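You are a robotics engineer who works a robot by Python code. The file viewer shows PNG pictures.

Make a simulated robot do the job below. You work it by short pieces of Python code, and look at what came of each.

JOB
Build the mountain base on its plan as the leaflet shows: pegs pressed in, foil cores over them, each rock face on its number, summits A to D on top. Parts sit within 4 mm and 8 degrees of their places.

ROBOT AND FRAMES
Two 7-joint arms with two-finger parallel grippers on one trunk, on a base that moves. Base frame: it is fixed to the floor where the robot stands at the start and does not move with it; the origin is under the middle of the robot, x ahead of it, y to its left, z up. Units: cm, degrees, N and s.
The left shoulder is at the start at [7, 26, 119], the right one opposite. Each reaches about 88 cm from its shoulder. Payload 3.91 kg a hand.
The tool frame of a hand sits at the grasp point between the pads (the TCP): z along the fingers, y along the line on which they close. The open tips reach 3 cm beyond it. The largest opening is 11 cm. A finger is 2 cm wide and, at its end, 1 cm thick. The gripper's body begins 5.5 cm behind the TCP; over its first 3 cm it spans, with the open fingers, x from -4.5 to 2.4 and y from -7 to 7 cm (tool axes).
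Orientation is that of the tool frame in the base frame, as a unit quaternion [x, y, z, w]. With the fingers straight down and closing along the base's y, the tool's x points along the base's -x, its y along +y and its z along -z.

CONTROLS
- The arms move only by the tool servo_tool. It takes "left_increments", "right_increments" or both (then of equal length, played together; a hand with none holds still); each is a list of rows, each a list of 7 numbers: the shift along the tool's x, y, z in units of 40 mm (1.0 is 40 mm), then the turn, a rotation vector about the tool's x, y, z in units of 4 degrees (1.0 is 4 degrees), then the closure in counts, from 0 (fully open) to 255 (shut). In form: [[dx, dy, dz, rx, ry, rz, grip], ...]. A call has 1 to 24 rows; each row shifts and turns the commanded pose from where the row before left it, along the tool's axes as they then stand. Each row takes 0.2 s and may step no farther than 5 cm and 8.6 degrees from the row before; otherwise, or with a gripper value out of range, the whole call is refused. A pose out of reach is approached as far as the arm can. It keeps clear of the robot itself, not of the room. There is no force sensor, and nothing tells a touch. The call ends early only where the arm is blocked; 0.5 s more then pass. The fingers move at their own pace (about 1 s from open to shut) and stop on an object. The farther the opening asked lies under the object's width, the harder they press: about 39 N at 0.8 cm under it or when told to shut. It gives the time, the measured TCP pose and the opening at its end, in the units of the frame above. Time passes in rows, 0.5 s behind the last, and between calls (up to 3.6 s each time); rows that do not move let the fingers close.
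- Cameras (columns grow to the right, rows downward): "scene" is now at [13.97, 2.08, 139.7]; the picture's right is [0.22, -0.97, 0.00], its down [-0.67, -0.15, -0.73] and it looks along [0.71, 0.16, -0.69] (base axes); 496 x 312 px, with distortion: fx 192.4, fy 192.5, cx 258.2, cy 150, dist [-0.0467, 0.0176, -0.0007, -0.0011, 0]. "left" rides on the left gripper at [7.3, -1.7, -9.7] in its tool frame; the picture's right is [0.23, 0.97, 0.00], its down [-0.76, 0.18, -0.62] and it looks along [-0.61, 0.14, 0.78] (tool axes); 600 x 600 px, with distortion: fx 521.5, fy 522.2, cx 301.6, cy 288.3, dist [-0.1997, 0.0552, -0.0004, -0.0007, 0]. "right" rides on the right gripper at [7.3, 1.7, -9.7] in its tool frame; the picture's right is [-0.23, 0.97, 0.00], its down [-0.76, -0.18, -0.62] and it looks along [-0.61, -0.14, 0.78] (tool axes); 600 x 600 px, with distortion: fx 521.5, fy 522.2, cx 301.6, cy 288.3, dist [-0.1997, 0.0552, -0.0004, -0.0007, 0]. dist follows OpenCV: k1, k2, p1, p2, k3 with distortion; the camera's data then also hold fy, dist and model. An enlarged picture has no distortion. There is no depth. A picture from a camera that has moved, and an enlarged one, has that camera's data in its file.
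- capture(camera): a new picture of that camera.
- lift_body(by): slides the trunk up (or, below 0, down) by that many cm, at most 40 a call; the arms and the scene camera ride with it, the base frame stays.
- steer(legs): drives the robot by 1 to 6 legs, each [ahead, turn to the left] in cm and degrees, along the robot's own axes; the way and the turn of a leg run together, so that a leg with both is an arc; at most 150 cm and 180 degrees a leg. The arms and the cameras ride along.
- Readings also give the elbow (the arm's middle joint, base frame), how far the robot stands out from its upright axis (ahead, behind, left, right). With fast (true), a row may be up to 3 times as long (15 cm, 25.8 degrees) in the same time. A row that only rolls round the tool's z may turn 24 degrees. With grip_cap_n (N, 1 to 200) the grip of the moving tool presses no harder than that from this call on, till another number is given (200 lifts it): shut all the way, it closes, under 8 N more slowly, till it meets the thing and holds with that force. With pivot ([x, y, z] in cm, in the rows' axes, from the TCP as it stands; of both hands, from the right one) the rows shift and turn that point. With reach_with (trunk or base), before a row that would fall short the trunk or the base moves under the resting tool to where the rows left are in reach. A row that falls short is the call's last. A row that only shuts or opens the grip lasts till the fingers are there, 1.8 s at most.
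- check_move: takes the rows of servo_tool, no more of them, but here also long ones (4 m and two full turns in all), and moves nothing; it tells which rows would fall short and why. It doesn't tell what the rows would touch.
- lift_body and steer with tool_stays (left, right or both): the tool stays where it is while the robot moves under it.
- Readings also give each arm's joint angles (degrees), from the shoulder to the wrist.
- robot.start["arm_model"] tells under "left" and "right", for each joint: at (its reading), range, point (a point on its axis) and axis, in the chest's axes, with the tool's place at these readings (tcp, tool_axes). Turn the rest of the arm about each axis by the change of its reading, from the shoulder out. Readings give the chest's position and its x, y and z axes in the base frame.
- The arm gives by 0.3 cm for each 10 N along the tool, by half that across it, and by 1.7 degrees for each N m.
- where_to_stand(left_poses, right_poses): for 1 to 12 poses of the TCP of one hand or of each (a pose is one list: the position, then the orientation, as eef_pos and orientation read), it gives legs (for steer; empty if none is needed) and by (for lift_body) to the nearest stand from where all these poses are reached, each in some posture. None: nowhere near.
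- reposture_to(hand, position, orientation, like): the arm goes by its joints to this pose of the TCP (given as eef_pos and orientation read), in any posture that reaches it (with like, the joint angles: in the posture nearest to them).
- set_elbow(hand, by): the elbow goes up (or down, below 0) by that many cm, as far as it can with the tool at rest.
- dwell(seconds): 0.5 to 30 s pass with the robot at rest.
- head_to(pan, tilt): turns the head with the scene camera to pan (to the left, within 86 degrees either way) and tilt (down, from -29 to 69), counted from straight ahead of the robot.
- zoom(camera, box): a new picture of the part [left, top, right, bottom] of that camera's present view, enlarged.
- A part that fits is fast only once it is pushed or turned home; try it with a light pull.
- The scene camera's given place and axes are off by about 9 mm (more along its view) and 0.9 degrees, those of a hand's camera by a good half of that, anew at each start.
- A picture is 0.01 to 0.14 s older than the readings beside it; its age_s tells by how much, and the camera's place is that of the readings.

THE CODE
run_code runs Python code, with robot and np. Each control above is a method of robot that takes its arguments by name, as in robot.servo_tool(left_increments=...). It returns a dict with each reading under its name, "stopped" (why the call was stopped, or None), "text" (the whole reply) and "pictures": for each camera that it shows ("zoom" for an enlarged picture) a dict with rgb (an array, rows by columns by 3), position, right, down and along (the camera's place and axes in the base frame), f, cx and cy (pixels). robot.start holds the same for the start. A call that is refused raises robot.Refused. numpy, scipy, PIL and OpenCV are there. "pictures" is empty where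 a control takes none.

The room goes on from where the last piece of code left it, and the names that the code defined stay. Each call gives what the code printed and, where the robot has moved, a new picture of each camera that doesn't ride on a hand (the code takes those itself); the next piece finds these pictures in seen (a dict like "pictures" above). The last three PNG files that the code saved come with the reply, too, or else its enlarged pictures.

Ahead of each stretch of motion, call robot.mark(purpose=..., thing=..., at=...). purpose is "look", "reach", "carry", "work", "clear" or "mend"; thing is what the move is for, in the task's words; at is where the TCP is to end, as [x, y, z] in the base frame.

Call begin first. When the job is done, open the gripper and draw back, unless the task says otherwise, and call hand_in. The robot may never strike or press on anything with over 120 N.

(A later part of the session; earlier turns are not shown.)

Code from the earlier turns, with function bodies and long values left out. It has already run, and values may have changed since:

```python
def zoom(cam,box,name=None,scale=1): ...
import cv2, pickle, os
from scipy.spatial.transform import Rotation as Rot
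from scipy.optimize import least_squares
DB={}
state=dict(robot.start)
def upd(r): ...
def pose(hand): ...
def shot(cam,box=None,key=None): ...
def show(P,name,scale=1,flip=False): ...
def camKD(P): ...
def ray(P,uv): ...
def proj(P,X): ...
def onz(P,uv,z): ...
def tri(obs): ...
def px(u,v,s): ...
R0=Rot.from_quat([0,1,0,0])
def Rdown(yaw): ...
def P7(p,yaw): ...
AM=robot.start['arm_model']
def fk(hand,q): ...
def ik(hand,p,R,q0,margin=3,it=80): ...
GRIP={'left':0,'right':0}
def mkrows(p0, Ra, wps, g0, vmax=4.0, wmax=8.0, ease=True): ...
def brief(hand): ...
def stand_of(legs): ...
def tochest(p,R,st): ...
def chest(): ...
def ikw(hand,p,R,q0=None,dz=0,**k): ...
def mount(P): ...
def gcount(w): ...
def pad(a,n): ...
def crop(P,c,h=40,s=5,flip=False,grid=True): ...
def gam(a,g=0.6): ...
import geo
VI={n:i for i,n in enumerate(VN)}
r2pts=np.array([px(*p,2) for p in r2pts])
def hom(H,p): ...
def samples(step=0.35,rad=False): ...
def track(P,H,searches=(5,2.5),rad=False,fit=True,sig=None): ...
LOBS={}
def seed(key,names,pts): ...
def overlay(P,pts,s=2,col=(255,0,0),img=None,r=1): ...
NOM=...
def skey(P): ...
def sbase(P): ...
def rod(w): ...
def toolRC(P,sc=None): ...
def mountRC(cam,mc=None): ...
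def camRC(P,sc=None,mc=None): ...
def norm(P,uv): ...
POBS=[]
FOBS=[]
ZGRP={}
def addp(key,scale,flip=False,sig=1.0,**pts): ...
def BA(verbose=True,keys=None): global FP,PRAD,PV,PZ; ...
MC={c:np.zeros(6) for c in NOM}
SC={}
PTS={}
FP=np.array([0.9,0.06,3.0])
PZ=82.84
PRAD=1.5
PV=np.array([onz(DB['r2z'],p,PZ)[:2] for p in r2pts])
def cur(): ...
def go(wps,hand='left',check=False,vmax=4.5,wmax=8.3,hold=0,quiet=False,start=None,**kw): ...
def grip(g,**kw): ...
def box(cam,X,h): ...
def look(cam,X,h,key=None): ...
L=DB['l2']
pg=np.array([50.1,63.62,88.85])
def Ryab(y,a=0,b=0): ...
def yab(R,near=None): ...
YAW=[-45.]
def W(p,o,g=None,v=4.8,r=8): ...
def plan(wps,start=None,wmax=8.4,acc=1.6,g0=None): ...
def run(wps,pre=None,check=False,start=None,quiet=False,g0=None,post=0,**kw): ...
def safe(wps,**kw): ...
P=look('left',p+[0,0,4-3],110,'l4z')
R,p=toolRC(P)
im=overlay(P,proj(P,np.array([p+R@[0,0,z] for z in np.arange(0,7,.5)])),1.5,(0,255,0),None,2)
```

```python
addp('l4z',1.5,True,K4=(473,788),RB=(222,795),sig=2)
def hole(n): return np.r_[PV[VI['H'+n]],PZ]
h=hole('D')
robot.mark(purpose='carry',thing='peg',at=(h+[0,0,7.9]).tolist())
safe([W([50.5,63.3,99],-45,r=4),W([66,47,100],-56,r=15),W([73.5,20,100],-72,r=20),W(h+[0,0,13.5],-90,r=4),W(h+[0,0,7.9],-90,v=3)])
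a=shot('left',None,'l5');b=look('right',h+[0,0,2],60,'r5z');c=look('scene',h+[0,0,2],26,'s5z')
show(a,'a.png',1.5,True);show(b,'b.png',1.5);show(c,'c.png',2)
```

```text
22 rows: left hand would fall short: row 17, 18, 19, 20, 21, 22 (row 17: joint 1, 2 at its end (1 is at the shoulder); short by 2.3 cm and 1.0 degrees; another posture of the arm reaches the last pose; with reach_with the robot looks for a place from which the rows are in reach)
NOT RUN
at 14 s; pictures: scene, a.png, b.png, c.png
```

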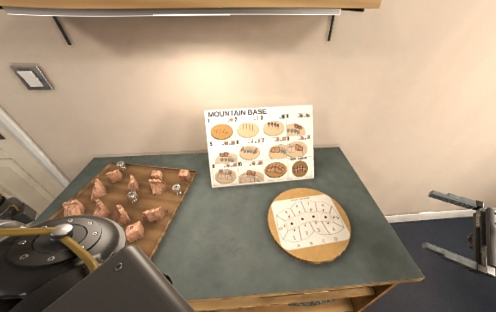

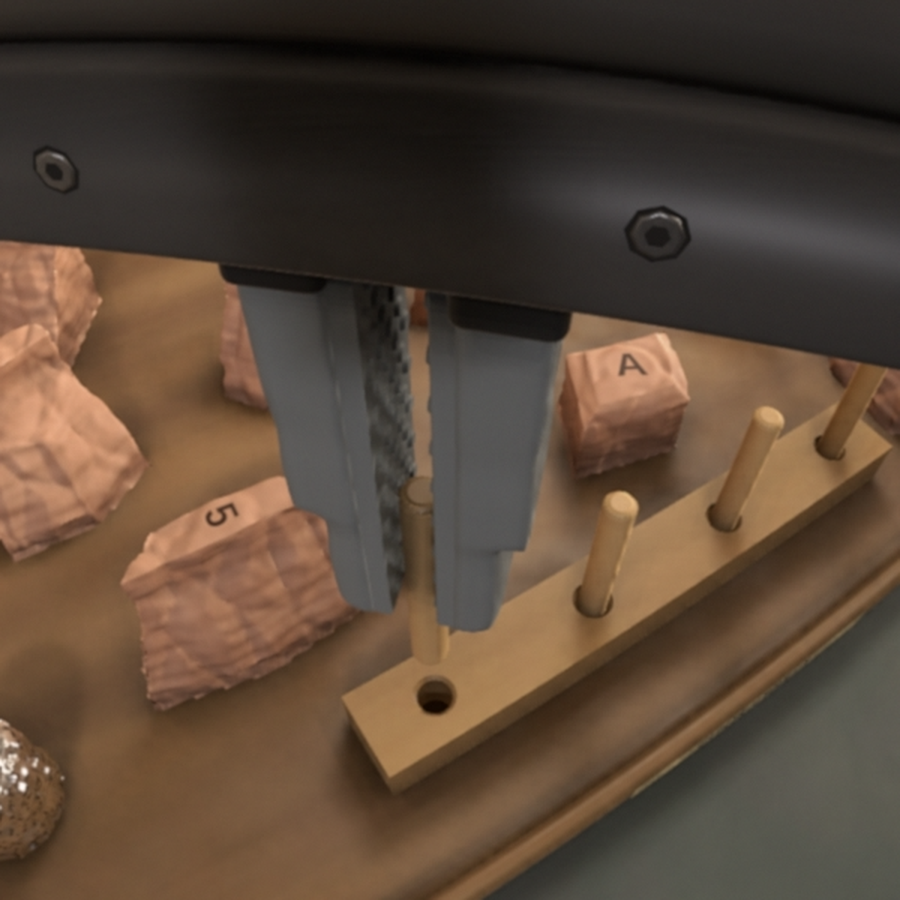

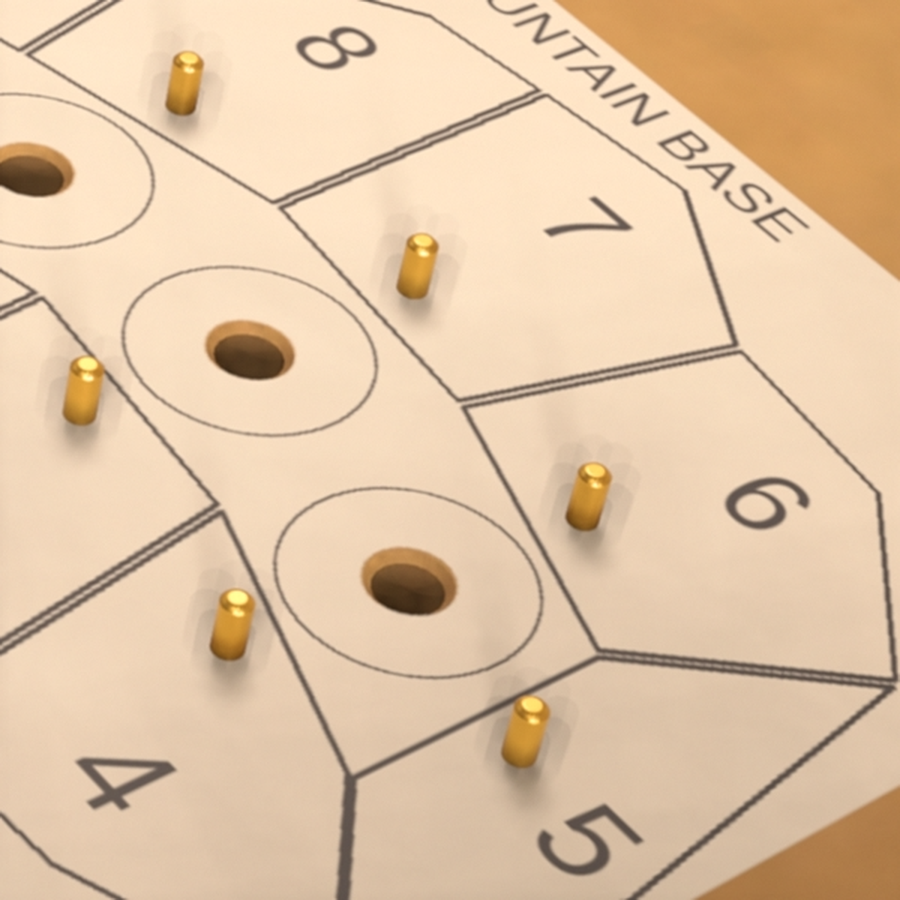

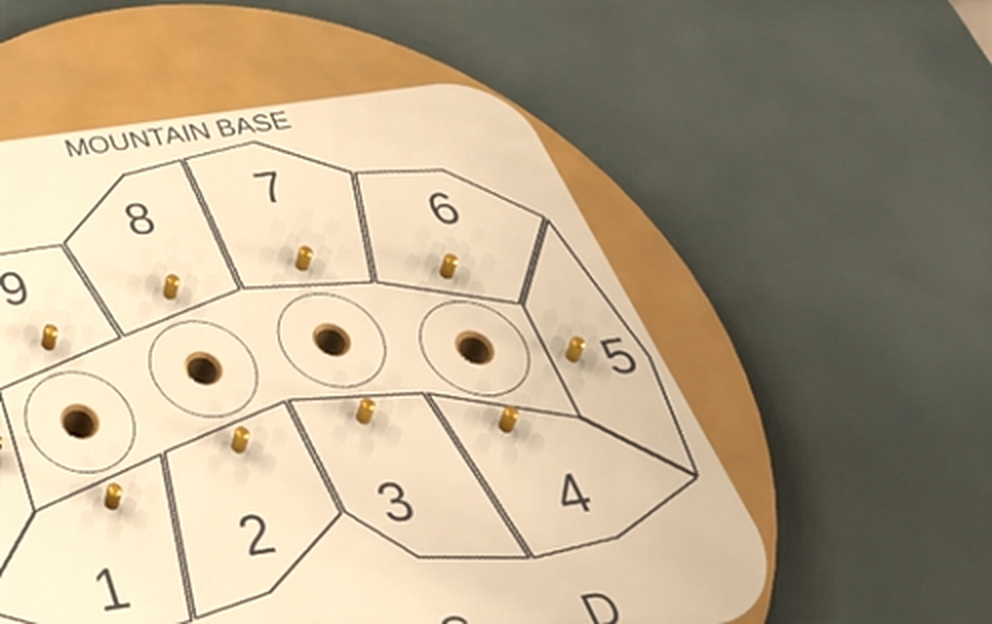

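```python
def ik_swivel(hand,p,R,q0,n=60,step=6):
    # trace the self-motion from q0 in both directions, ignoring limits
    out=[]
    for sgn in (1,-1):
        q=np.array(q0,float);prev=None
        for k in range(n):
            for it in range(4):
                pp,RR,pts,axs=fk(hand,q);e=np.r_[p-pp,20*(R*RR.inv()).as_rotvec()]
                J=np.vstack([np.cross(axs,pp-pts).T,20*axs.T]);q=q+np.degrees(np.linalg.lstsq(J,e,rcond=None)[0])
            out.append((sgn*k,q.copy(),pts[3].copy()))
            nv=np.linalg.svd(J)[2][-1]
            if prev is None: nv*=sgn*np.sign(nv[2])
            elif nv@prev<0: nv=-nv
            prev=nv;q=q+step*nv/np.abs(nv).max()
    out.sort(key=lambda t:t[0]);return out
lo,hi=np.array(AM['left']['range']).T
def wrap(q): return (q+180)%360-180
c,Rc=chest()
for nm,p in dict(peg4=(50.1,63.6,93),peg1=(50.2,48.6,92),ncore=(52,72,86),r9=(78,66,90),r2=(64,51,90),mid=(73,20,100),pD=(73.8,-16.3,90),pA=(70,-5,90)).items():
    pc=Rc.inv().apply(np.array(p)-c);Rr=Rc.inv()*Rdown(-90)
    q,e=ik('lf',pc,Rr,[90,30,-100,90,-70,20,100]);
    if e>.1:q,e=ik('lf',pc,Rr,state['left_joint angles'])
    tr=ik_swivel('left',pc,Rr,q,n=45,step=9);print(nm,round(e,2))
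    for br in 'BA':
        L_=[]
        for k,q,el in tr:
            q=wrap(q)
            if (abs(q[1])>90)!=(br=='A'): q=wrap(np.r_[q[0]+180,180-q[1],q[2]+180,q[3:]])
            if abs(q[4])>90: q=wrap(np.r_[q[:4],q[4]+180,-q[5],q[6]+180])
            if np.all(q[:6]>lo[:6])&np.all(q[:6]<hi[:6]): L_.append((q,el))
        for q,el in L_[::max(1,len(L_)//5)]: print('   ',br,q.round(0),'elbow',(Rc.apply(el)+c).round(0))
```

```text
peg4 0.0
    B [-66.  43. 100. 102.  60.  12. 174.] elbow [ 31.  58. 109.]
    B [  11.   59.  109.   97.  -30.   24. -150.] elbow [ 56.  51. 102.]
    B [118.  63.  79. 109.  73.   7.  34.] elbow [ 66.  47. 126.]
    B [ -30.   51.  110.   96.   16.   28. -173.] elbow [ 42.  55. 101.]
    B [  54.   64.  100.  103.  -65.   10. -142.] elbow [ 65.  48. 110.]
    B [162.  56.  70. 111.  35.  15.  25.] elbow [ 58.  49. 137.]
    A [ 76. 140. -93. 108. -75.   6.  -3.] elbow [ 28.  58. 125.]
    A [ -62.  117. -101.  109.   73.    7.   34.] elbow [ 66.  47. 126.]
    A [  31.  135. -106.  112.  -20.   17.   10.] elbow [ 40.  54. 139.]
    A [113. 137. -80. 102.  61.  11. 174.] elbow [ 30.  58. 109.]
    A [ -36.  120. -108.  110.   52.   12.   29.] elbow [ 62.  48. 133.]
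    A [  52.  138. -100.  111.  -46.   13.    4.] elbow [ 33.  56. 135.]
peg1 0.01
    B [  64.   51.   93.  143.  -66.   -4. -166.] elbow [ 70.  41. 109.]
    B [109.  51.  88. 141.  73.  -3.  16.] elbow [ 71.  40. 126.]
    B [145.  50.  85. 140.  39.  -6.  19.] elbow [ 64.  44. 137.]
    B [  73.   51.   92.  143.  -75.   -2. -166.] elbow [ 71.  40. 112.]
    B [118.  51.  88. 141.  64.  -4.  16.] elbow [ 70.  41. 129.]
    B [154.  49.  85. 140.  30.  -7.  20.] elbow [ 61.  45. 139.]
    A [ 45. 135. -94. 140. -42.  -6.  29.] elbow [ 36.  56. 136.]
    A [-53. 129. -93. 141.  56.  -5.  17.] elbow [ 68.  42. 132.]
    A [ 19. 134. -96. 140. -15.  -7.  26.] elbow [ 45.  52. 141.]
    A [ 78. 137. -92. 141. -77.  -2.  32.] elbow [ 30.  58. 124.]
    A [-17. 131. -96. 140.  22.  -7.  21.] elbow [ 58.  46. 140.]
    A [ 53. 136. -94. 140. -50.  -5.  30.] elbow [ 34.  57. 134.]
ncore 0.01
    B [ -40.   68.  134.    5.   12.  102. -180.] elbow [ 47.  58. 111.]
    B [   1.   62.  114.   53.  -47.   59. -122.] elbow [ 54.  53. 104.]
    B [ 88.  74. 105.  78.  77.   2.  55.] elbow [ 62.  52. 118.]
    B [151.  73.  74.  85.  47.  18.  40.] elbow [ 58.  53. 126.]
    B [-38.  53. 112.  51.  44.  62. 153.] elbow [ 42.  56. 104.]
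    B [-42.  68. 138.   2.  16. 104. 177.] elbow [ 47.  58. 112.]
    A [ 140.  112.  -46.    5.   12.  102. -180.] elbow [ 47.  58. 111.]
    A [-47. 105. -98.  83.  57.  14.  45.] elbow [ 60.  53. 124.]
    A [  25.  117. -119.   89.    1.   25.   16.] elbow [ 48.  56. 132.]
    A [  85.  130. -106.   80.  -71.    6.  -22.] elbow [ 33.  60. 120.]
    A [142. 127. -68.  51.  44.  62. 153.] elbow [ 42.  56. 104.]
r9 0.02
    B [ 28.  71.  82.  12.  76. 111. 135.] elbow [ 60.  52. 111.]
    B [ 12.  78.  37.  25.  79.  48. 145.] elbow [ 59.  53. 113.]
    B [149.  64. 124.  70.  -1.  42.  41.] elbow [ 63.  49. 130.]
    B [112.  59. 109.  59.  61.  28.  84.] elbow [ 68.  45. 124.]
    B [ 61.  62.  57.  22. -78.  59. -59.] elbow [ 67.  46. 113.]
    A [ 77.  93. -86.  46. -84.   7. -18.] elbow [ 57.  55. 119.]
    A [ 50.  93. -63.  48. -81.  11. -16.] elbow [ 57.  55. 120.]
    A [ 15.  97. -42.  55. -71.  22.  -8.] elbow [ 57.  55. 122.]
    A [-13. 108. -47.  66. -37.  38.  17.] elbow [ 59.  52. 128.]
    A [-31. 116. -56.  70.  -1.  42.  41.] elbow [ 63.  49. 130.]
    A [-51. 120. -64.  67.  35.  38.  65.] elbow [ 66.  46. 128.]
r2 0.0
    B [170.  52. 112. 121.  -7.   7.  40.] elbow [ 58.  48. 139.]
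    B [  78.   36.   90.  116.  -79.    6. -125.] elbow [ 75.  31. 113.]
    B [  -2.   50.   68.  111.   20.   20. -145.] elbow [53. 49. 97.]
    B [138.  44. 109. 120.  28.   6.  46.] elbow [ 67.  39. 137.]
    B [  49.   38.   80.  113.  -44.   15. -127.] elbow [ 69.  35. 101.]
    B [ -36.   57.   70.  114.   54.   13. -152.] elbow [ 45.  56. 104.]
    A [ 80. 116. -91. 118. -79.  -1.  29.] elbow [ 43.  60. 121.]
    A [-10. 128. -68. 121.  -7.   7.  40.] elbow [ 58.  48. 139.]
    A [ 152.  124. -111.  113.   46.   15. -151.] elbow [ 47.  55. 102.]
    A [ 53. 117. -82. 119. -61.   2.  31.] elbow [ 45.  58. 128.]
    A [-34. 134. -70. 120.  19.   6.  44.] elbow [ 65.  41. 138.]
    A [ 117.  118. -104.  116.   76.    7. -152.] elbow [ 43.  59. 111.]
mid 0.0
    B [101.  66. -85. 131.  82. -13. -88.] elbow [ 70.  43. 123.]
    B [ 59.  20.  14. 130.  -2. -11. -87.] elbow [ 73.  19. 103.]
    B [120. -15. 112. 131.  61.  14.  94.] elbow [ 64.   0. 137.]
    B [ 82.  63. -59. 131.  69. -13. -88.] elbow [ 71.  42. 118.]
    B [ 65.   5.  31. 131. -27. -12. -86.] elbow [ 72.  10. 106.]
    B [135.  -6. 133. 131.  36.  14.  94.] elbow [ 63.   7. 144.]
    A [-29. 142.   6. 131. -38.  14.  93.] elbow [ 64.  35. 144.]
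    A [-33. 130.  22. 131. -56.  14.  92.] elbow [ 66.  39. 138.]
    A [-41. 122.  40. 131. -70.  14.  92.] elbow [ 67.  42. 134.]
    A [-52. 117.  58. 131. -81.  13.  92.] elbow [ 68.  43. 129.]
    A [-28. 143.   4. 131. -36.  14.  93.] elbow [ 64.  34. 144.]
    A [-32. 131.  20. 131. -53.  14.  92.] elbow [ 66.  39. 139.]
    A [-40. 122.  38. 131. -69.  14.  92.] elbow [ 67.  42. 134.]
pD 0.0
    B [ 80.   8. -75.  73.  80.  13. -87.] elbow [ 73.   7. 113.]
    B [ 66. -12. -17.  46.  26.  66. -68.] elbow [ 65.  -2. 106.]
    B [ 109.    2. -132.   87.  -49.   21.  113.] elbow [ 70.   4. 129.]
    B [ 78.   7. -70.  72.  76.  17. -88.] elbow [ 72.   6. 112.]
    B [ 66. -13. -14.  44.  21.  68. -65.] elbow [ 65.  -3. 107.]
    B [ 111.    1. -136.   88.  -45.   22.  115.] elbow [ 70.   4. 130.]
pA 0.0
    B [ 93.  25. -99. 111. -81.  -0. 113.] elbow [ 76.  17. 120.]
    B [ 55.   7. -30. 102.  31.  25. -63.] elbow [68.  9. 99.]
    B [ 120.    9. -146.  114.  -34.    9.  122.] elbow [ 71.  10. 135.]
    B [ 79.  25. -77. 108.  79.   7. -69.] elbow [ 76.  17. 113.]
    B [ 52.  -1. -20. 101.  17.  28. -57.] elbow [66.  6. 98.]
    B [ 109.   19. -126.  113.  -57.    6.  117.] elbow [ 74.  15. 129.]
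at 14 s; pictures: none, as the robot has not moved
```

```python
def sim(Q,q0,dz=0,margin=2,verbose=False):
    q=np.array(q0,float);out=[];worst=0
    for x in Q:
        q,e=ikw('left',x[:3],Ryab(*x[3:6]),q,dz=dz,margin=margin,it=40);out.append(q);worst=max(worst,e)
    return np.array(out),worst
st0=(np.array([73.9,21.05,111.12]),Rdown(-27.7))
_,Q=plan([W([63,45,108],-36,r=.1),W([49,67,99],-45,r=.1),W([50.1,63.6,88.85],-45)],start=st0)
qs,e=sim(Q,[-15.9,134.5,20.2,125.5,-61.1,32.5,148.5]);print(qs[-5:].round(0),e)
h=hole('D');p,R=cur()
for dz in (8,12,16):
  for zc in (97,):
    _,Q=plan([W([50.5,63.3,zc],-45,r=4),W([66,47,zc],-56,r=15),W([73.5,20,zc],-72,r=20),W(h+[0,0,12],-90,r=4),W(h+[0,0,7.9],-90,v=3)])
    qa,e=sim([np.r_[p,-45,0,0]],state['left_joint angles'],dz)
    for q1 in (None,85):
        q0=qa[0].copy()
        if q1:
            for _ in range(6): q0[0]=q1;q0,e=ikw('left',p,R,q0,dz=dz)
        qs,e=sim(Q,q0,dz);print('dz',dz,'start',q0.round(0),'worst',round(e,2));print(qs[2::4].round(0))
```

```text
[[  64.  141.  -79.  111.  -77.   16.   48.]
 [  65.  142.  -85.  103.  -75.   16.   37.]
 [  69.  141.  -91.  104.  -72.   12.   38.]
 [  74.  139.  -98.  106.  -69.    6.   41.]
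 [  77.  138. -102.  107.  -68.    3.   42.]] 0.0149390468211995
dz 8 start [  73.  134. -112.  106.  -54.    3.   43.] worst 0.47
[[  67.  129.  -97.  117.  -61.    2.   56.]
 [  64.  104.  -80.  127.  -74.   -4.   81.]
 [  97.   72. -107.  130.  -81.   -5.  105.]
 [  94.   42. -105.  117.  -78.   -3.  113.]
 [  93.   13. -104.   87.  -76.    3.  103.]]
dz 8 start [  84.  137. -108.  104.  -68.   -1.   39.] worst 0.48
[[  80.  129.  -97.  116.  -74.   -1.   54.]
 [  80.  104.  -91.  127.  -80.   -4.   81.]
 [  97.   73. -107.  130.  -81.   -5.  105.]
 [  94.   42. -105.  117.  -78.   -3.  113.]
 [  93.   13. -104.   87.  -76.    3.  103.]]
dz 12 start [  78.  131. -119.  102.  -50.    0.   42.] worst 0.01
[[  72.  126. -106.  114.  -58.   -2.   54.]
 [  72.  102.  -95.  124.  -69.   -9.   79.]
 [  76.   72.  -90.  126.  -82.  -11.  101.]
 [  83.   42.  -96.  113.  -82.   -9.  109.]
 [  84.   13.  -97.   82.  -80.   -4.   98.]]
dz 12 start [  84.  134. -117.  101.  -59.   -2.   39.] worst 0.01
[[  80.  127. -106.  113.  -65.   -4.   53.]
 [  82.  102. -101.  124.  -72.   -9.   78.]
 [  83.   72.  -99.  126.  -78.  -11.  101.]
 [  84.   42.  -98.  113.  -81.   -9.  109.]
 [  85.   13.  -99.   82.  -79.   -4.   98.]]
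dz 16 start [  83.  129. -128.   98.  -47.   -1.   40.] worst 0.01
[[  78.  123. -115.  110.  -54.   -5.   52.]
 [  80.  100. -110.  120.  -63.  -13.   76.]
 [  82.   70. -107.  122.  -70.  -15.   98.]
 [  83.   40. -105.  110.  -73.  -12.  107.]
 [  83.   12. -105.   79.  -73.   -4.   97.]]
dz 16 start [  85.  130. -127.   98.  -49.   -2.   39.] worst 0.01
[[  80.  124. -115.  110.  -56.   -6.   52.]
 [  83.  100. -112.  120.  -64.  -13.   75.]
 [  84.   70. -110.  122.  -69.  -15.   98.]
 [  84.   40. -107.  110.  -72.  -11.  107.]
 [  84.   12. -106.   80.  -72.   -3.   98.]]
at 14 s; pictures: none, as the robot has not moved
```

```python
for dz in (10,13):
    for nm,p in dict(r9=(78,66,87.5),r3=(73,68.5,88),fcore=(84.5,68.5,86.5),r8=(50,41.5,88),r8up=(50,41.5,97),p5=(74,-20,88)).items():
        q,e=ikw('left',p,Rdown(-90),[85,100,-105,70,-65,0,60] if nm!='p5' else [84,12,-106,80,-72,-3,98],dz=dz);print(dz,nm,q.round(0),round(e,2))
    print(ikw('right',*pose('right'),dz=dz))
show(shot('scene',[250,0,400,94],'shelf0'),'a.png',2)
show(shot('scene',None,'shelf0f'),'b.png',2)
```

```text
10 r9 [  71.   85. -120.   49.  -47.   29.    3.] 0.01
10 r3 [  71.   93. -122.   56.  -45.   26.    1.] 0.01
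10 fcore [  47.   68. -140.   10.    0.   64.   45.] 0.35
10 r8 [  85.  116. -136.  138.  -49.  -33.   36.] 0.0
10 r8up [ -5. 120. -85. 141.  -0. -16.  30.] 2.59
10 p5 [  82.   -0. -109.   60.  -70.    2.   89.] 0.0
(array([  61.234,   45.803,  -81.567,   87.857,  -16.874,   50.133, -148.294]), np.float64(0.00042976427440745267))
13 r9 [  66.   82. -128.   47.  -35.   33.   12.] 0.01
13 r3 [  69.   89. -131.   55.  -33.   31.   10.] 0.0
13 fcore [  47.   69. -139.   18.   -1.   56.   44.] 2.74
13 r8 [  79.  108. -144.  133.  -32.  -35.   31.] 0.01
13 r8up [ -6. 114. -83. 141.  -0. -25.  30.] 1.4
13 p5 [  79.   -2. -110.   55.  -67.    2.   87.] 0.01
(array([  59.437,   44.132,  -83.213,   84.129,  -16.157,   51.916, -151.248]), np.float64(0.0010268168793735502))
at 14 s; pictures: a.png, b.png
```

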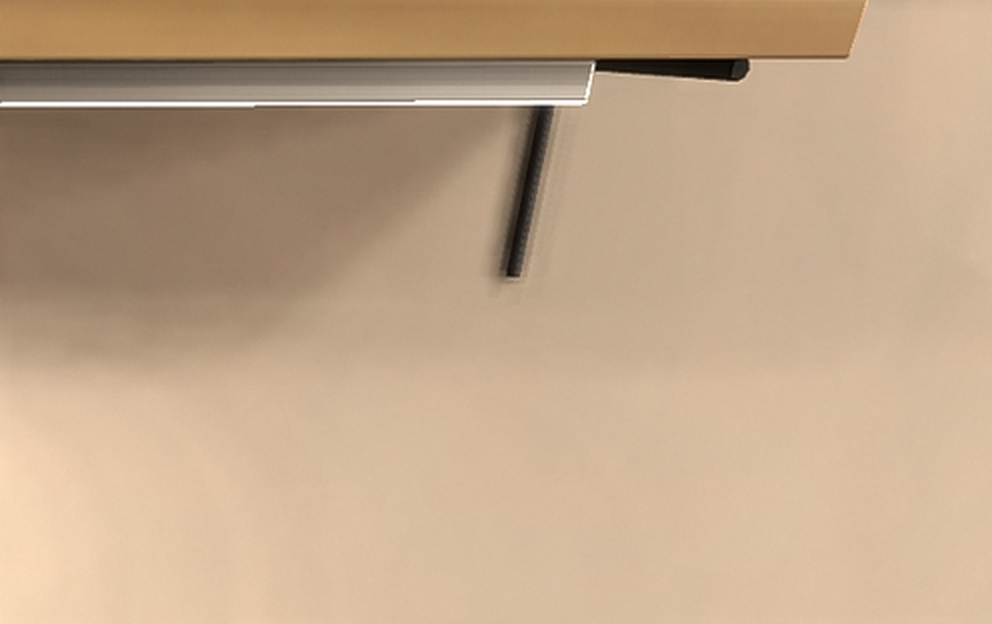

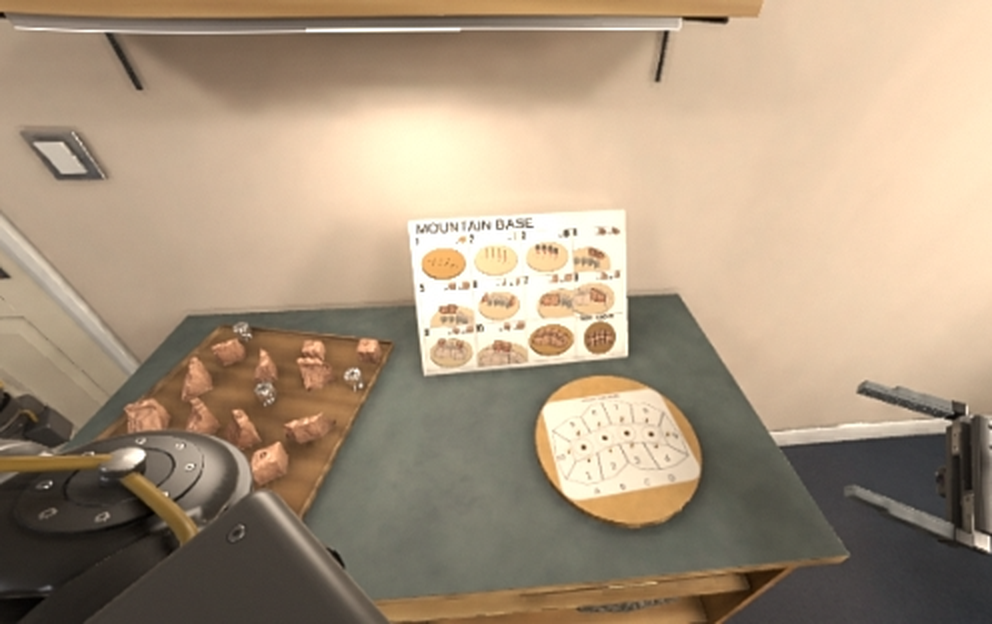

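```python
robot.mark(purpose='carry',thing='peg (trunk up so that the arm swings level to the plan)',at=[50.1,63.5,92.9])
r=upd(robot.lift_body(by=12,tool_stays='both'));print(r['text'])
show(shot('scene',[250,0,400,94],'shelf1'),'a.png',2)
h=hole('D')
run([W([50.5,63.3,97],-45,r=4),W([66,47,97],-56,r=15),W([73.5,20,97],-72,r=20),W(h+[0,0,12.5],-90,r=4),W(h+[0,0,7.9],-90,v=3)],check=True)
```

```text
t: 16.6
left_eef_pos: [50.12, 63.49, 92.77]
left_orientation: [0.383, 0.924, 0.001, 0.0]
left_gripper_width: 0.68
left_joint angles: [78.0, 131.4, -119.3, 102.1, -50.9, 0.3, 41.5]
left_elbow: [32.29, 59.31, 134.12]
right_eef_pos: [61.23, -35.01, 104.47]
right_orientation: [0.515, 0.513, 0.636, -0.258]
right_gripper_width: 11.01
right_joint angles: [60.2, 44.7, -83.0, 85.5, -15.8, 51.1, -149.8]
right_elbow: [25.61, -57.69, 116.68]
trunk travel left (down, up): [-82.0, 12.0]
robot x, y, heading: [20.49, 2.19, -27.6]
stands out: [61.0, 28.4, 74.4, 57.8]
chest position: [20.08, 2.06, 130.79]
chest axes: [[0.8852, -0.4653, 0.0], [0.4653, 0.8852, -0.0001], [0.0001, 0.0, 1.0]]
head pan, tilt: [36.0, 38.0]
21 rows: every row is in reach
at 17 s; pictures: scene, a.png
```

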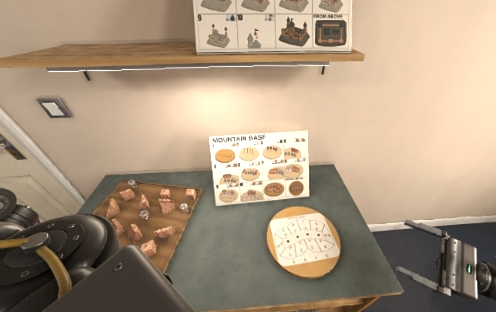

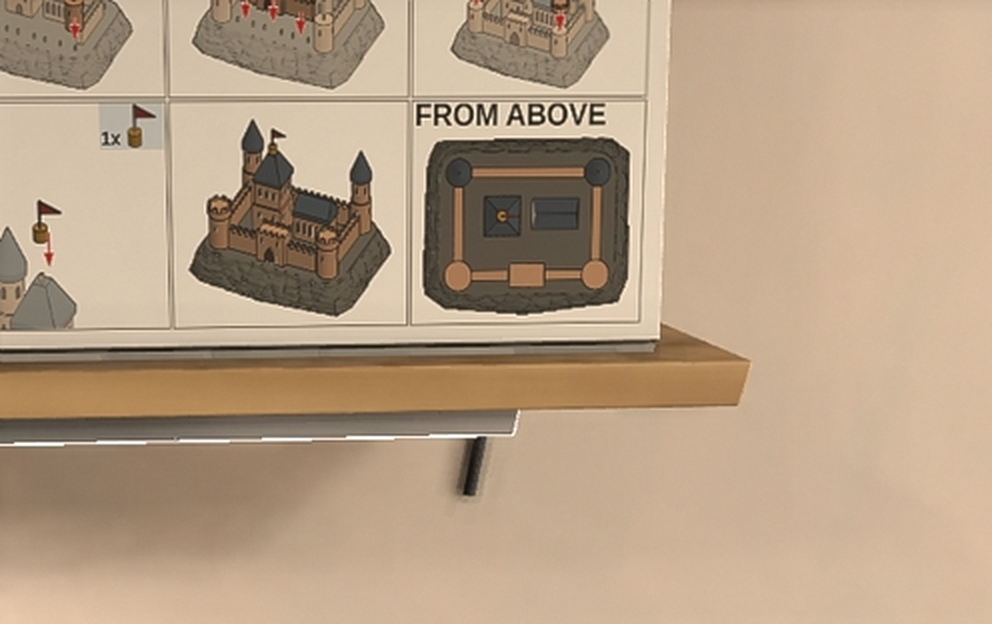

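```python
n=np.array([.977,.212]);tt=np.array([-.212,.977])
for a,b in [((849,56),(738,405)),((587,104),(514,436)),((512,277),(468,495))]:
    X,e=tri([(DB['shelf0'],px(*a,2)),(DB['shelf1'],px(*b,2))]);print(X,e,'n',n@X[:2],'t',tt@X[:2])
S=shot('scene',None,'s6')
for a,b in [((408,220),(209,136)),((626,210),(308,130)),((424,375),(216,206)),((628,357),(309,197))]:
    X,e=tri([(DB['shelf0f'],px(*a,2)),(S,b)]);print('leaflet',X,e,'n',n@X[:2],'t',tt@X[:2])
_,Q=plan([W([50.5,63.3,97],-45,r=4),W([66,47,97],-56,r=15),W([73.5,20,97],-72,r=20),W(h+[0,0,12.5],-90,r=4),W(h+[0,0,7.9],-90,v=3)])
qs,e=sim(Q,state['left_joint angles']);c,Rc=chest()
for q in qs[::2]:
    pts=Rc.apply(fk('left',q)[2])+c;print(q.round(0),'elbow',pts[3].round(0),round(n@pts[3,:2]),'wrist',pts[4].round(0),round(n@pts[4,:2]))
```

```text
[ 94.22  -19.903 140.301] [0.005 0.005] n 87.83388091959648 t -39.42012394190957
[ 93.836 -10.881 138.828] [0.019 0.019] n 89.37105972090019 t -30.52420901004689
[115.76  -13.305 129.98 ] [0.007 0.007] n 110.27635287134297 t -37.5404143712251
leaflet [ 97.157  30.599 108.586] [0.059 0.059] n 101.40966167136523 t 9.29736640522084
leaflet [108.369 -10.592 108.138] [0.026 0.026] n 103.63054769892273 t -33.322666784668684
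leaflet [80.541 25.619 84.567] [0.013 0.013] n 84.11986104999639 t 7.95550461688421
leaflet [ 90.777 -13.653  84.559] [0.03 0.03] n 85.79514988951487 t -32.58388194495047
[  75.  133. -114.  104.  -53.    2.   43.] elbow [ 32.  59. 136.] 44 wrist [ 50.  63. 122.] 63
[  72.  126. -106.  114.  -58.   -2.   54.] elbow [ 37.  59. 136.] 48 wrist [ 56.  57. 124.] 67
[  72.  115. -100.  119.  -64.   -6.   66.] elbow [ 44.  59. 134.] 55 wrist [ 63.  51. 124.] 72
[ 73. 102. -95. 124. -70.  -9.  79.] elbow [ 52.  57. 132.] 63 wrist [ 68.  42. 124.] 75
[ 74.  87. -91. 126. -77. -10.  91.] elbow [ 60.  53. 129.] 70 wrist [ 71.  33. 124.] 77
[ 76.  72. -90. 126. -82. -11. 101.] elbow [ 67.  46. 127.] 76 wrist [ 73.  24. 124.] 77
[ 82.  56. -96. 121. -82. -10. 108.] elbow [ 73.  37. 127.] 79 wrist [ 74.  14. 123.] 76
[ 84.  41. -97. 113. -82.  -9. 109.] elbow [ 76.  28. 127.] 80 wrist [ 75.   5. 123.] 74
[ 84.  27. -97. 100. -82.  -7. 106.] elbow [ 76.  18. 127.] 78 wrist [ 75.  -5. 123.] 72
[ 85.  13. -98.  81. -80.  -4.  97.] elbow [ 74.   9. 127.] 74 wrist [ 74. -14. 123.] 70
[  81.    8. -101.   71.  -76.   -5.   91.] elbow [ 72.   6. 124.] 72 wrist [ 74. -16. 118.] 69
at 17 s; pictures: none, as the robot has not moved
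```

```python
robot.mark(purpose='carry',thing='peg',at=(h+[0,0,7.9]).tolist())
r=run([W([50.5,63.3,97],-45,r=4),W([66,47,97],-56,r=15),W([73.5,20,97],-72,r=20),W(h+[0,0,12.5],-90,r=4),W(h+[0,0,7.9],-90,v=3)])
print(state['left_elbow'],state['chest position'],state['t'])
a=shot('left',None,'l6');b=look('right',h+[0,0,2],60,'r6z');c=look('scene',h+[0,0,2],26,'s6z')
show(a,'a.png',1.5,True);show(b,'b.png',1.5);show(c,'c.png',2)
```

```text
left p [ 73.86 -16.31  91.92] yaw,pitch,roll [-89.838  -0.324   0.162] w 0.68 q [86.7, 6.0, -113.9, 74.3, -65.5, 3.1, 97.5] stopped None
[72.35, 5.27, 128.29] [20.24, 2.08, 131.43] 21.3
at 21 s; pictures: scene, a.png, b.png, c.png
```

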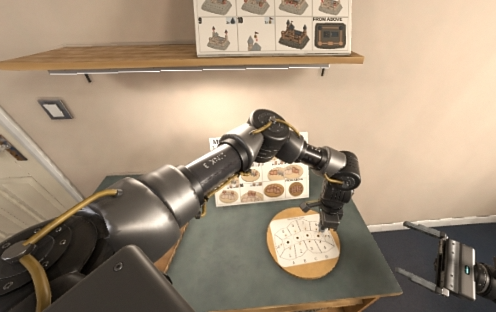

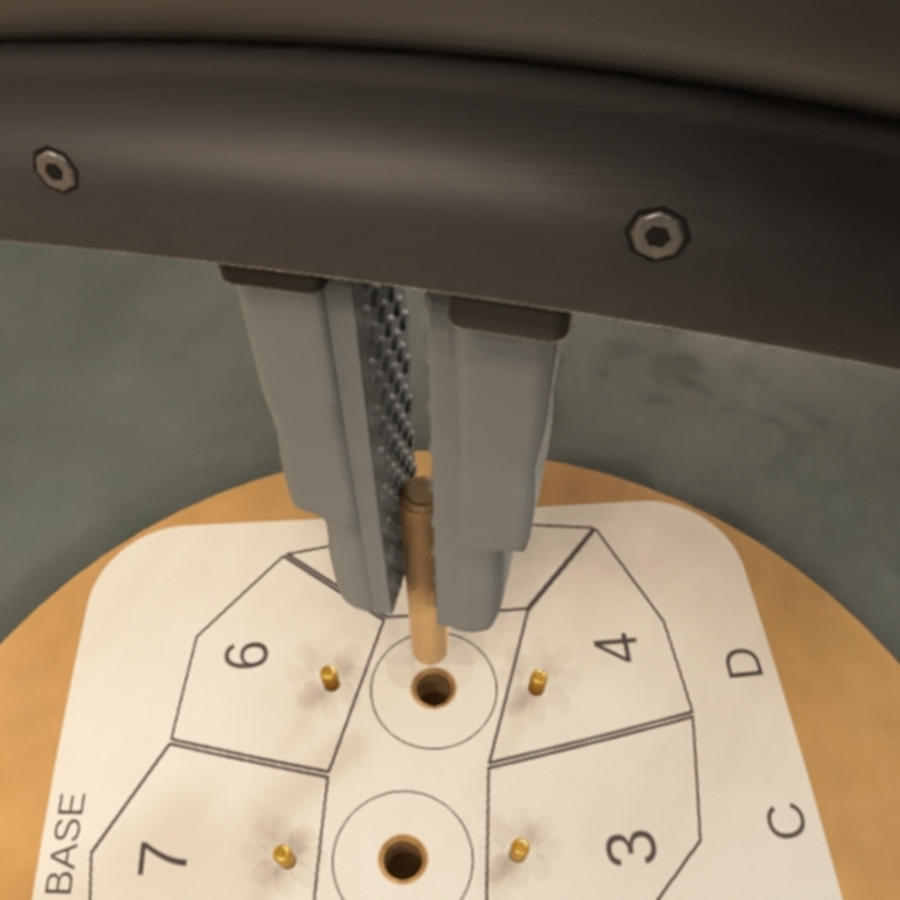

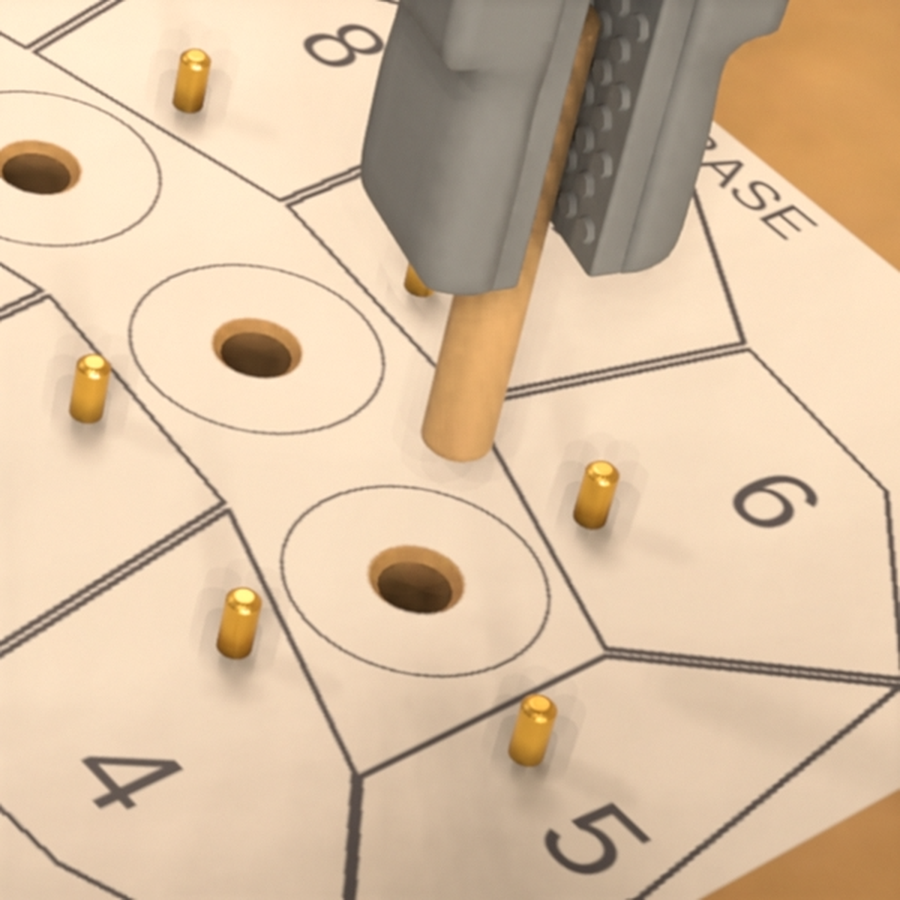

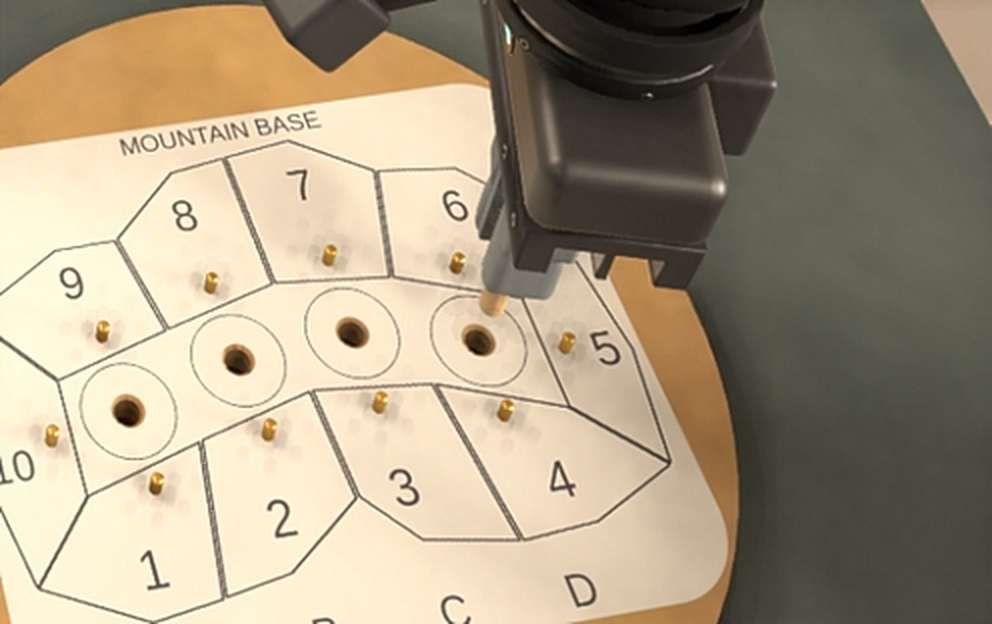

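```python
def projRC(P,RC,X):
    K,D=camKD(P);Y=(np.atleast_2d(X)-RC[1])@RC[0]
    if not D.any(): return Y[:,:2]/Y[:,2:]*[K[0,0],K[1,1]]+K[:2,2]
    return cv2.projectPoints(Y,np.zeros(3),np.zeros(3),K,D)[0][:,0]
def reg(Ps,searches=(.45,.2,.1),rad=False,loose=2,verbose=True,mask=None):
    # register the station of these pictures on the plan's printed lines
    if isinstance(Ps,dict): Ps=[Ps]
    S=samples(0.25,rad);X=np.c_[S[:,2:4],np.full(len(S),PZ)];Xt=X+0.01*np.c_[S[:,4:6],np.zeros(len(S))]
    x=SC.get(skey(Ps[0]),np.zeros(6)).copy();sd=np.array([np.radians(.12)]*3+[.05]*3)*loose
    for se in searches:
        ob=[]
        for P in Ps:
            RC=camRC(P,x);Y=(X-RC[1])@RC[0];vis=(np.abs(Y[:,:2]/Y[:,2:]).max(1)<(1.0 if P['cam']!='scene' else 2))&(Y[:,2]>0)
            if mask is not None: vis&=mask(P,X)
            p=projRC(P,RC,X);t=projRC(P,RC,Xt)-p;sc=np.median(np.linalg.norm(t[vis],axis=1))*100 if vis.any() else 20
            t/=np.linalg.norm(t,axis=1)[:,None];nr=np.c_[-t[:,1],t[:,0]];p[~vis]=-100
            o=geo.ridge(P,p,nr,max(2,se*sc),max(1.3,sc*0.022))
            if len(o): idx=np.array([a for a,b in o]);ob.append((P,idx,np.array([b for a,b in o]),nr[idx],sc))
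        if sum(len(o[1]) for o in ob)<15: print('reg failed',Ps[0]['cam']);return None
        def f(x): return np.r_[np.concatenate([((projRC(P,camRC(P,x),X[i])-uv)*nr).sum(1)/max(.5,sc*.012) for P,i,uv,nr,sc in ob])]
        fs=se/.06
        def g(x):
            e=f(x);return np.r_[np.sign(e)*fs*np.sqrt(np.log1p((e/fs)**2)),x/sd]
        x=least_squares(g,x,x_scale=sd).x
    e=f(x);SC[skey(Ps[0])]=x;res=[];j=0
    for P,i,uv,nr,sc in ob:
        k=np.abs(e[j:j+len(i)])<2.5;j+=len(i);P['lob']=dict(ab=S[i[k],:2].astype(int),uv=uv[k])
    if verbose: print('reg',Ps[0]['cam'],'n',int((np.abs(e)<2.5).sum()),'/',len(e),'rms',round(e[np.abs(e)<2.5].std(),2),np.degrees(x[:3]).round(2),x[3:].round(2))
    return x
shot('left',[120,0,450,330],'l6p');shot('right',[150,160,390,400],'r6p');DB['l6z']=shot('left',[250,90,370,210])
for ks in (['l6p','l6'],['r6p'],['s6z']):
    reg([DB[k] for k in ks],loose=4)
    LOBS[ks[0]]=DB[ks[0]]['lob']
BA()
show(overlay(DB['l6p'],LOBS['l6p']['uv'],1.5),'a.png',1,True)
show(DB['l6z'],'b.png',1.5,True)
```

```text
reg left n 359 / 359 rms 0.34 [ 0.07 -0.03 -0.09] [0.06 0.01 0.03]
reg right n 463 / 464 rms 0.15 [-0.04 -0.01  0.  ] [-0.   -0.01 -0.04]
reg scene n 404 / 404 rms 0.14 [-0.05  0.05 -0.02] [0.08 0.06 0.06]
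6 {'r2z': 0.12, 's3p': 0.07, 'r0z': 0.1, 'r1z': 0.1, 's1p': 0.1, 'l6p': 0.13, 'r6p': 0.09, 's6z': 0.07, 'pts': 0.45, 'fing': 0.59, 'st': 0.24, 'mc': 0.33, 'z': 0.32}
left [-0.185  0.11   0.025] [-0.03  -0.406  0.063] sd [0.123 0.106 0.078] [0.039 0.031 0.072]
right [ 0.037  0.112 -0.148] [ 0.689  0.067 -0.018] sd [0.074 0.077 0.072] [0.078 0.064 0.07 ]
scene [-0.182  0.173  0.136] [ 0.142 -0.847 -0.228] sd [0.092 0.097 0.075] [0.124 0.093 0.095]
FP [0.967 0.093 3.028] PZ 83.812 0.053 rad 1.514 holes [ 69.835  -4.984  72.002  -8.49   73.452 -12.215  73.759 -16.291] [0.048 0.036]
bad []
at 21 s; pictures: a.png, b.png
```

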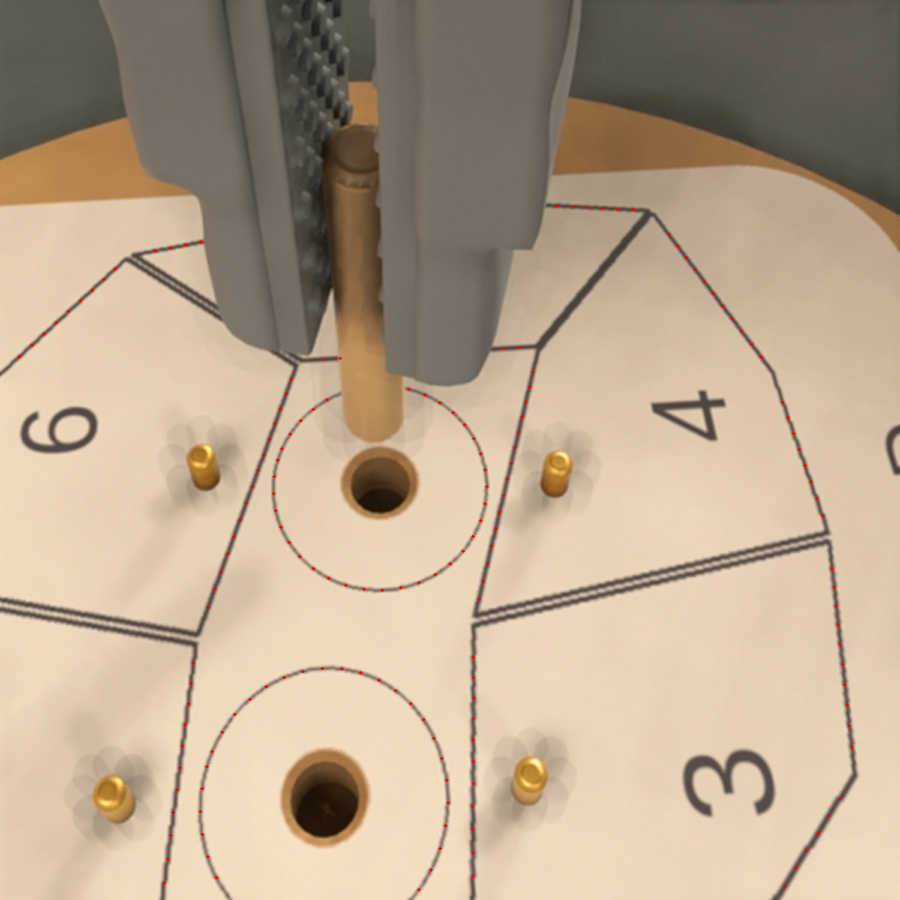

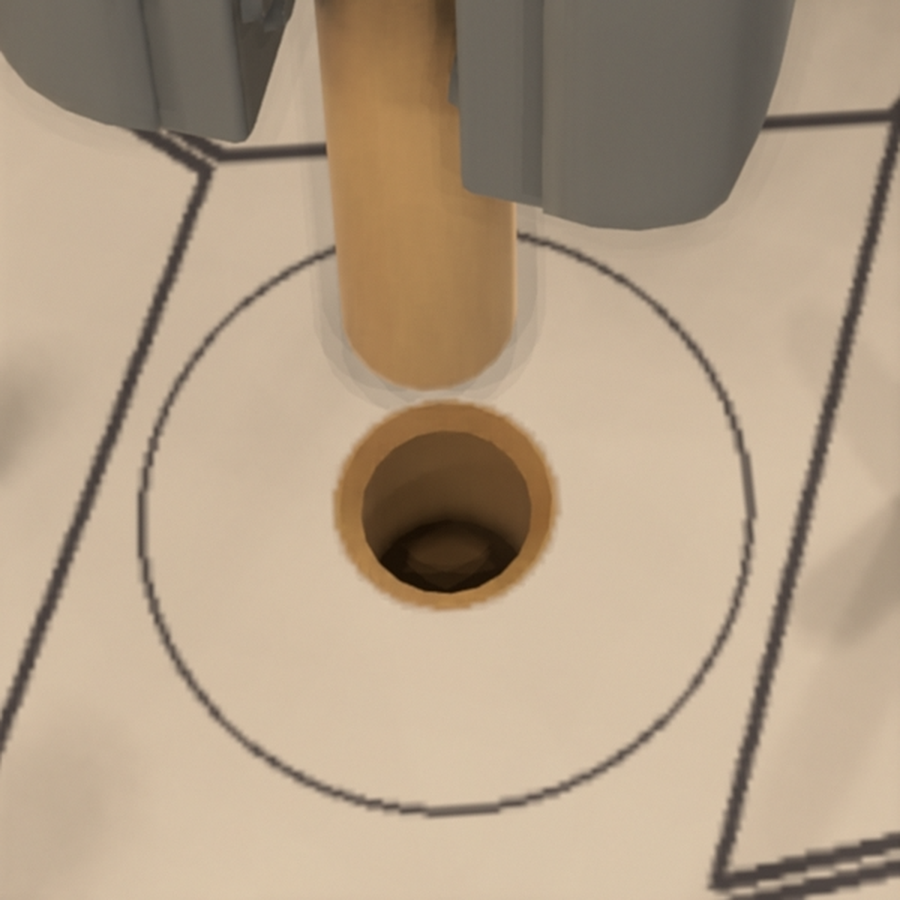

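```python
def pk(key,p,s=1.5,flip=None):
    P=DB[key];h,w=P['rgb'].shape[:2];u,v=px(*p,s)
    if (P['cam']=='left') if flip is None else flip: u,v=w-1-u,h-1-v
    return (P,(u,v))
X,e=tri([pk('l6z',(429,312)),pk('r6z',(457,437))]);print(X,e,X-hole('D'))
R,p=toolRC(DB['l6']);print('tool',p,yab(Rot.from_matrix(R)),'tip in tool',R.T@(X-p))
X2,e=tri([pk('l6p',(355,152)),pk('r6z',(565,10))]);print('rough top',R.T@(X2-p))
for k in ('T1','T2','T3','T4','K1','K4'): print(k,PTS[k])
```

```text
[ 73.816 -16.301  85.939] [0.013 0.013] [ 0.057 -0.01   2.127]
tool [ 73.798 -16.345  91.988] [-89.799   0.152  -0.345] tip in tool [0.08  0.002 6.048]
rough top [0.084 0.046 0.389]
T1 [50.221 48.539 88.414]
T2 [50.166 53.548 88.428]
T3 [50.104 58.53  88.417]
T4 [50.049 63.507 88.427]
K1 [50.181 48.553 84.095]
K4 [50.006 63.542 84.091]
at 21 s; pictures: none, as the robot has not moved
```

```python
p,R=cur();h=hole('D')
robot.mark(purpose='work',thing='peg into hole D',at=[h[0],h[1],88.1])
o=[-89.8,0,0];off=Ryab(*o).apply([0.08,0,6.15])
tg=h-off
r=run([W(tg+[0,0,.6],o,v=1.0,r=.2),W(tg+[0,0,-1.9],o,v=.6)])
print('cmd z',tg[2]-1.9,state['chest position'])
a=shot('left',[200,60,420,280],'l7z');b=look('right',h+[0,0,2],60,'r7z');reg(b)
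reg([shot('left',[120,0,450,330])])
print(cur()[0])
show(a,'a.png',1.5,True);show(b,'b.png',1.5)
```

```text
left p [ 73.69 -16.21  88.59] yaw,pitch,roll [-89.837   0.161   0.486] w 0.68 q [83.1, 4.6, -115.3, 69.9, -63.6, 1.7, 95.2] stopped None
cmd z 88.06210239380808 [19.98, 2.16, 131.55]
reg right n 184 / 185 rms 0.24 [ 0.03  0.04 -0.12] [-0.08 -0.11 -0.04]
reg left n 141 / 141 rms 0.25 [-0.09 -0.03 -0.04] [-0.04 -0.02  0.02]
[ 73.67  -16.316  88.652]
at 23 s; pictures: scene, a.png, b.png
```

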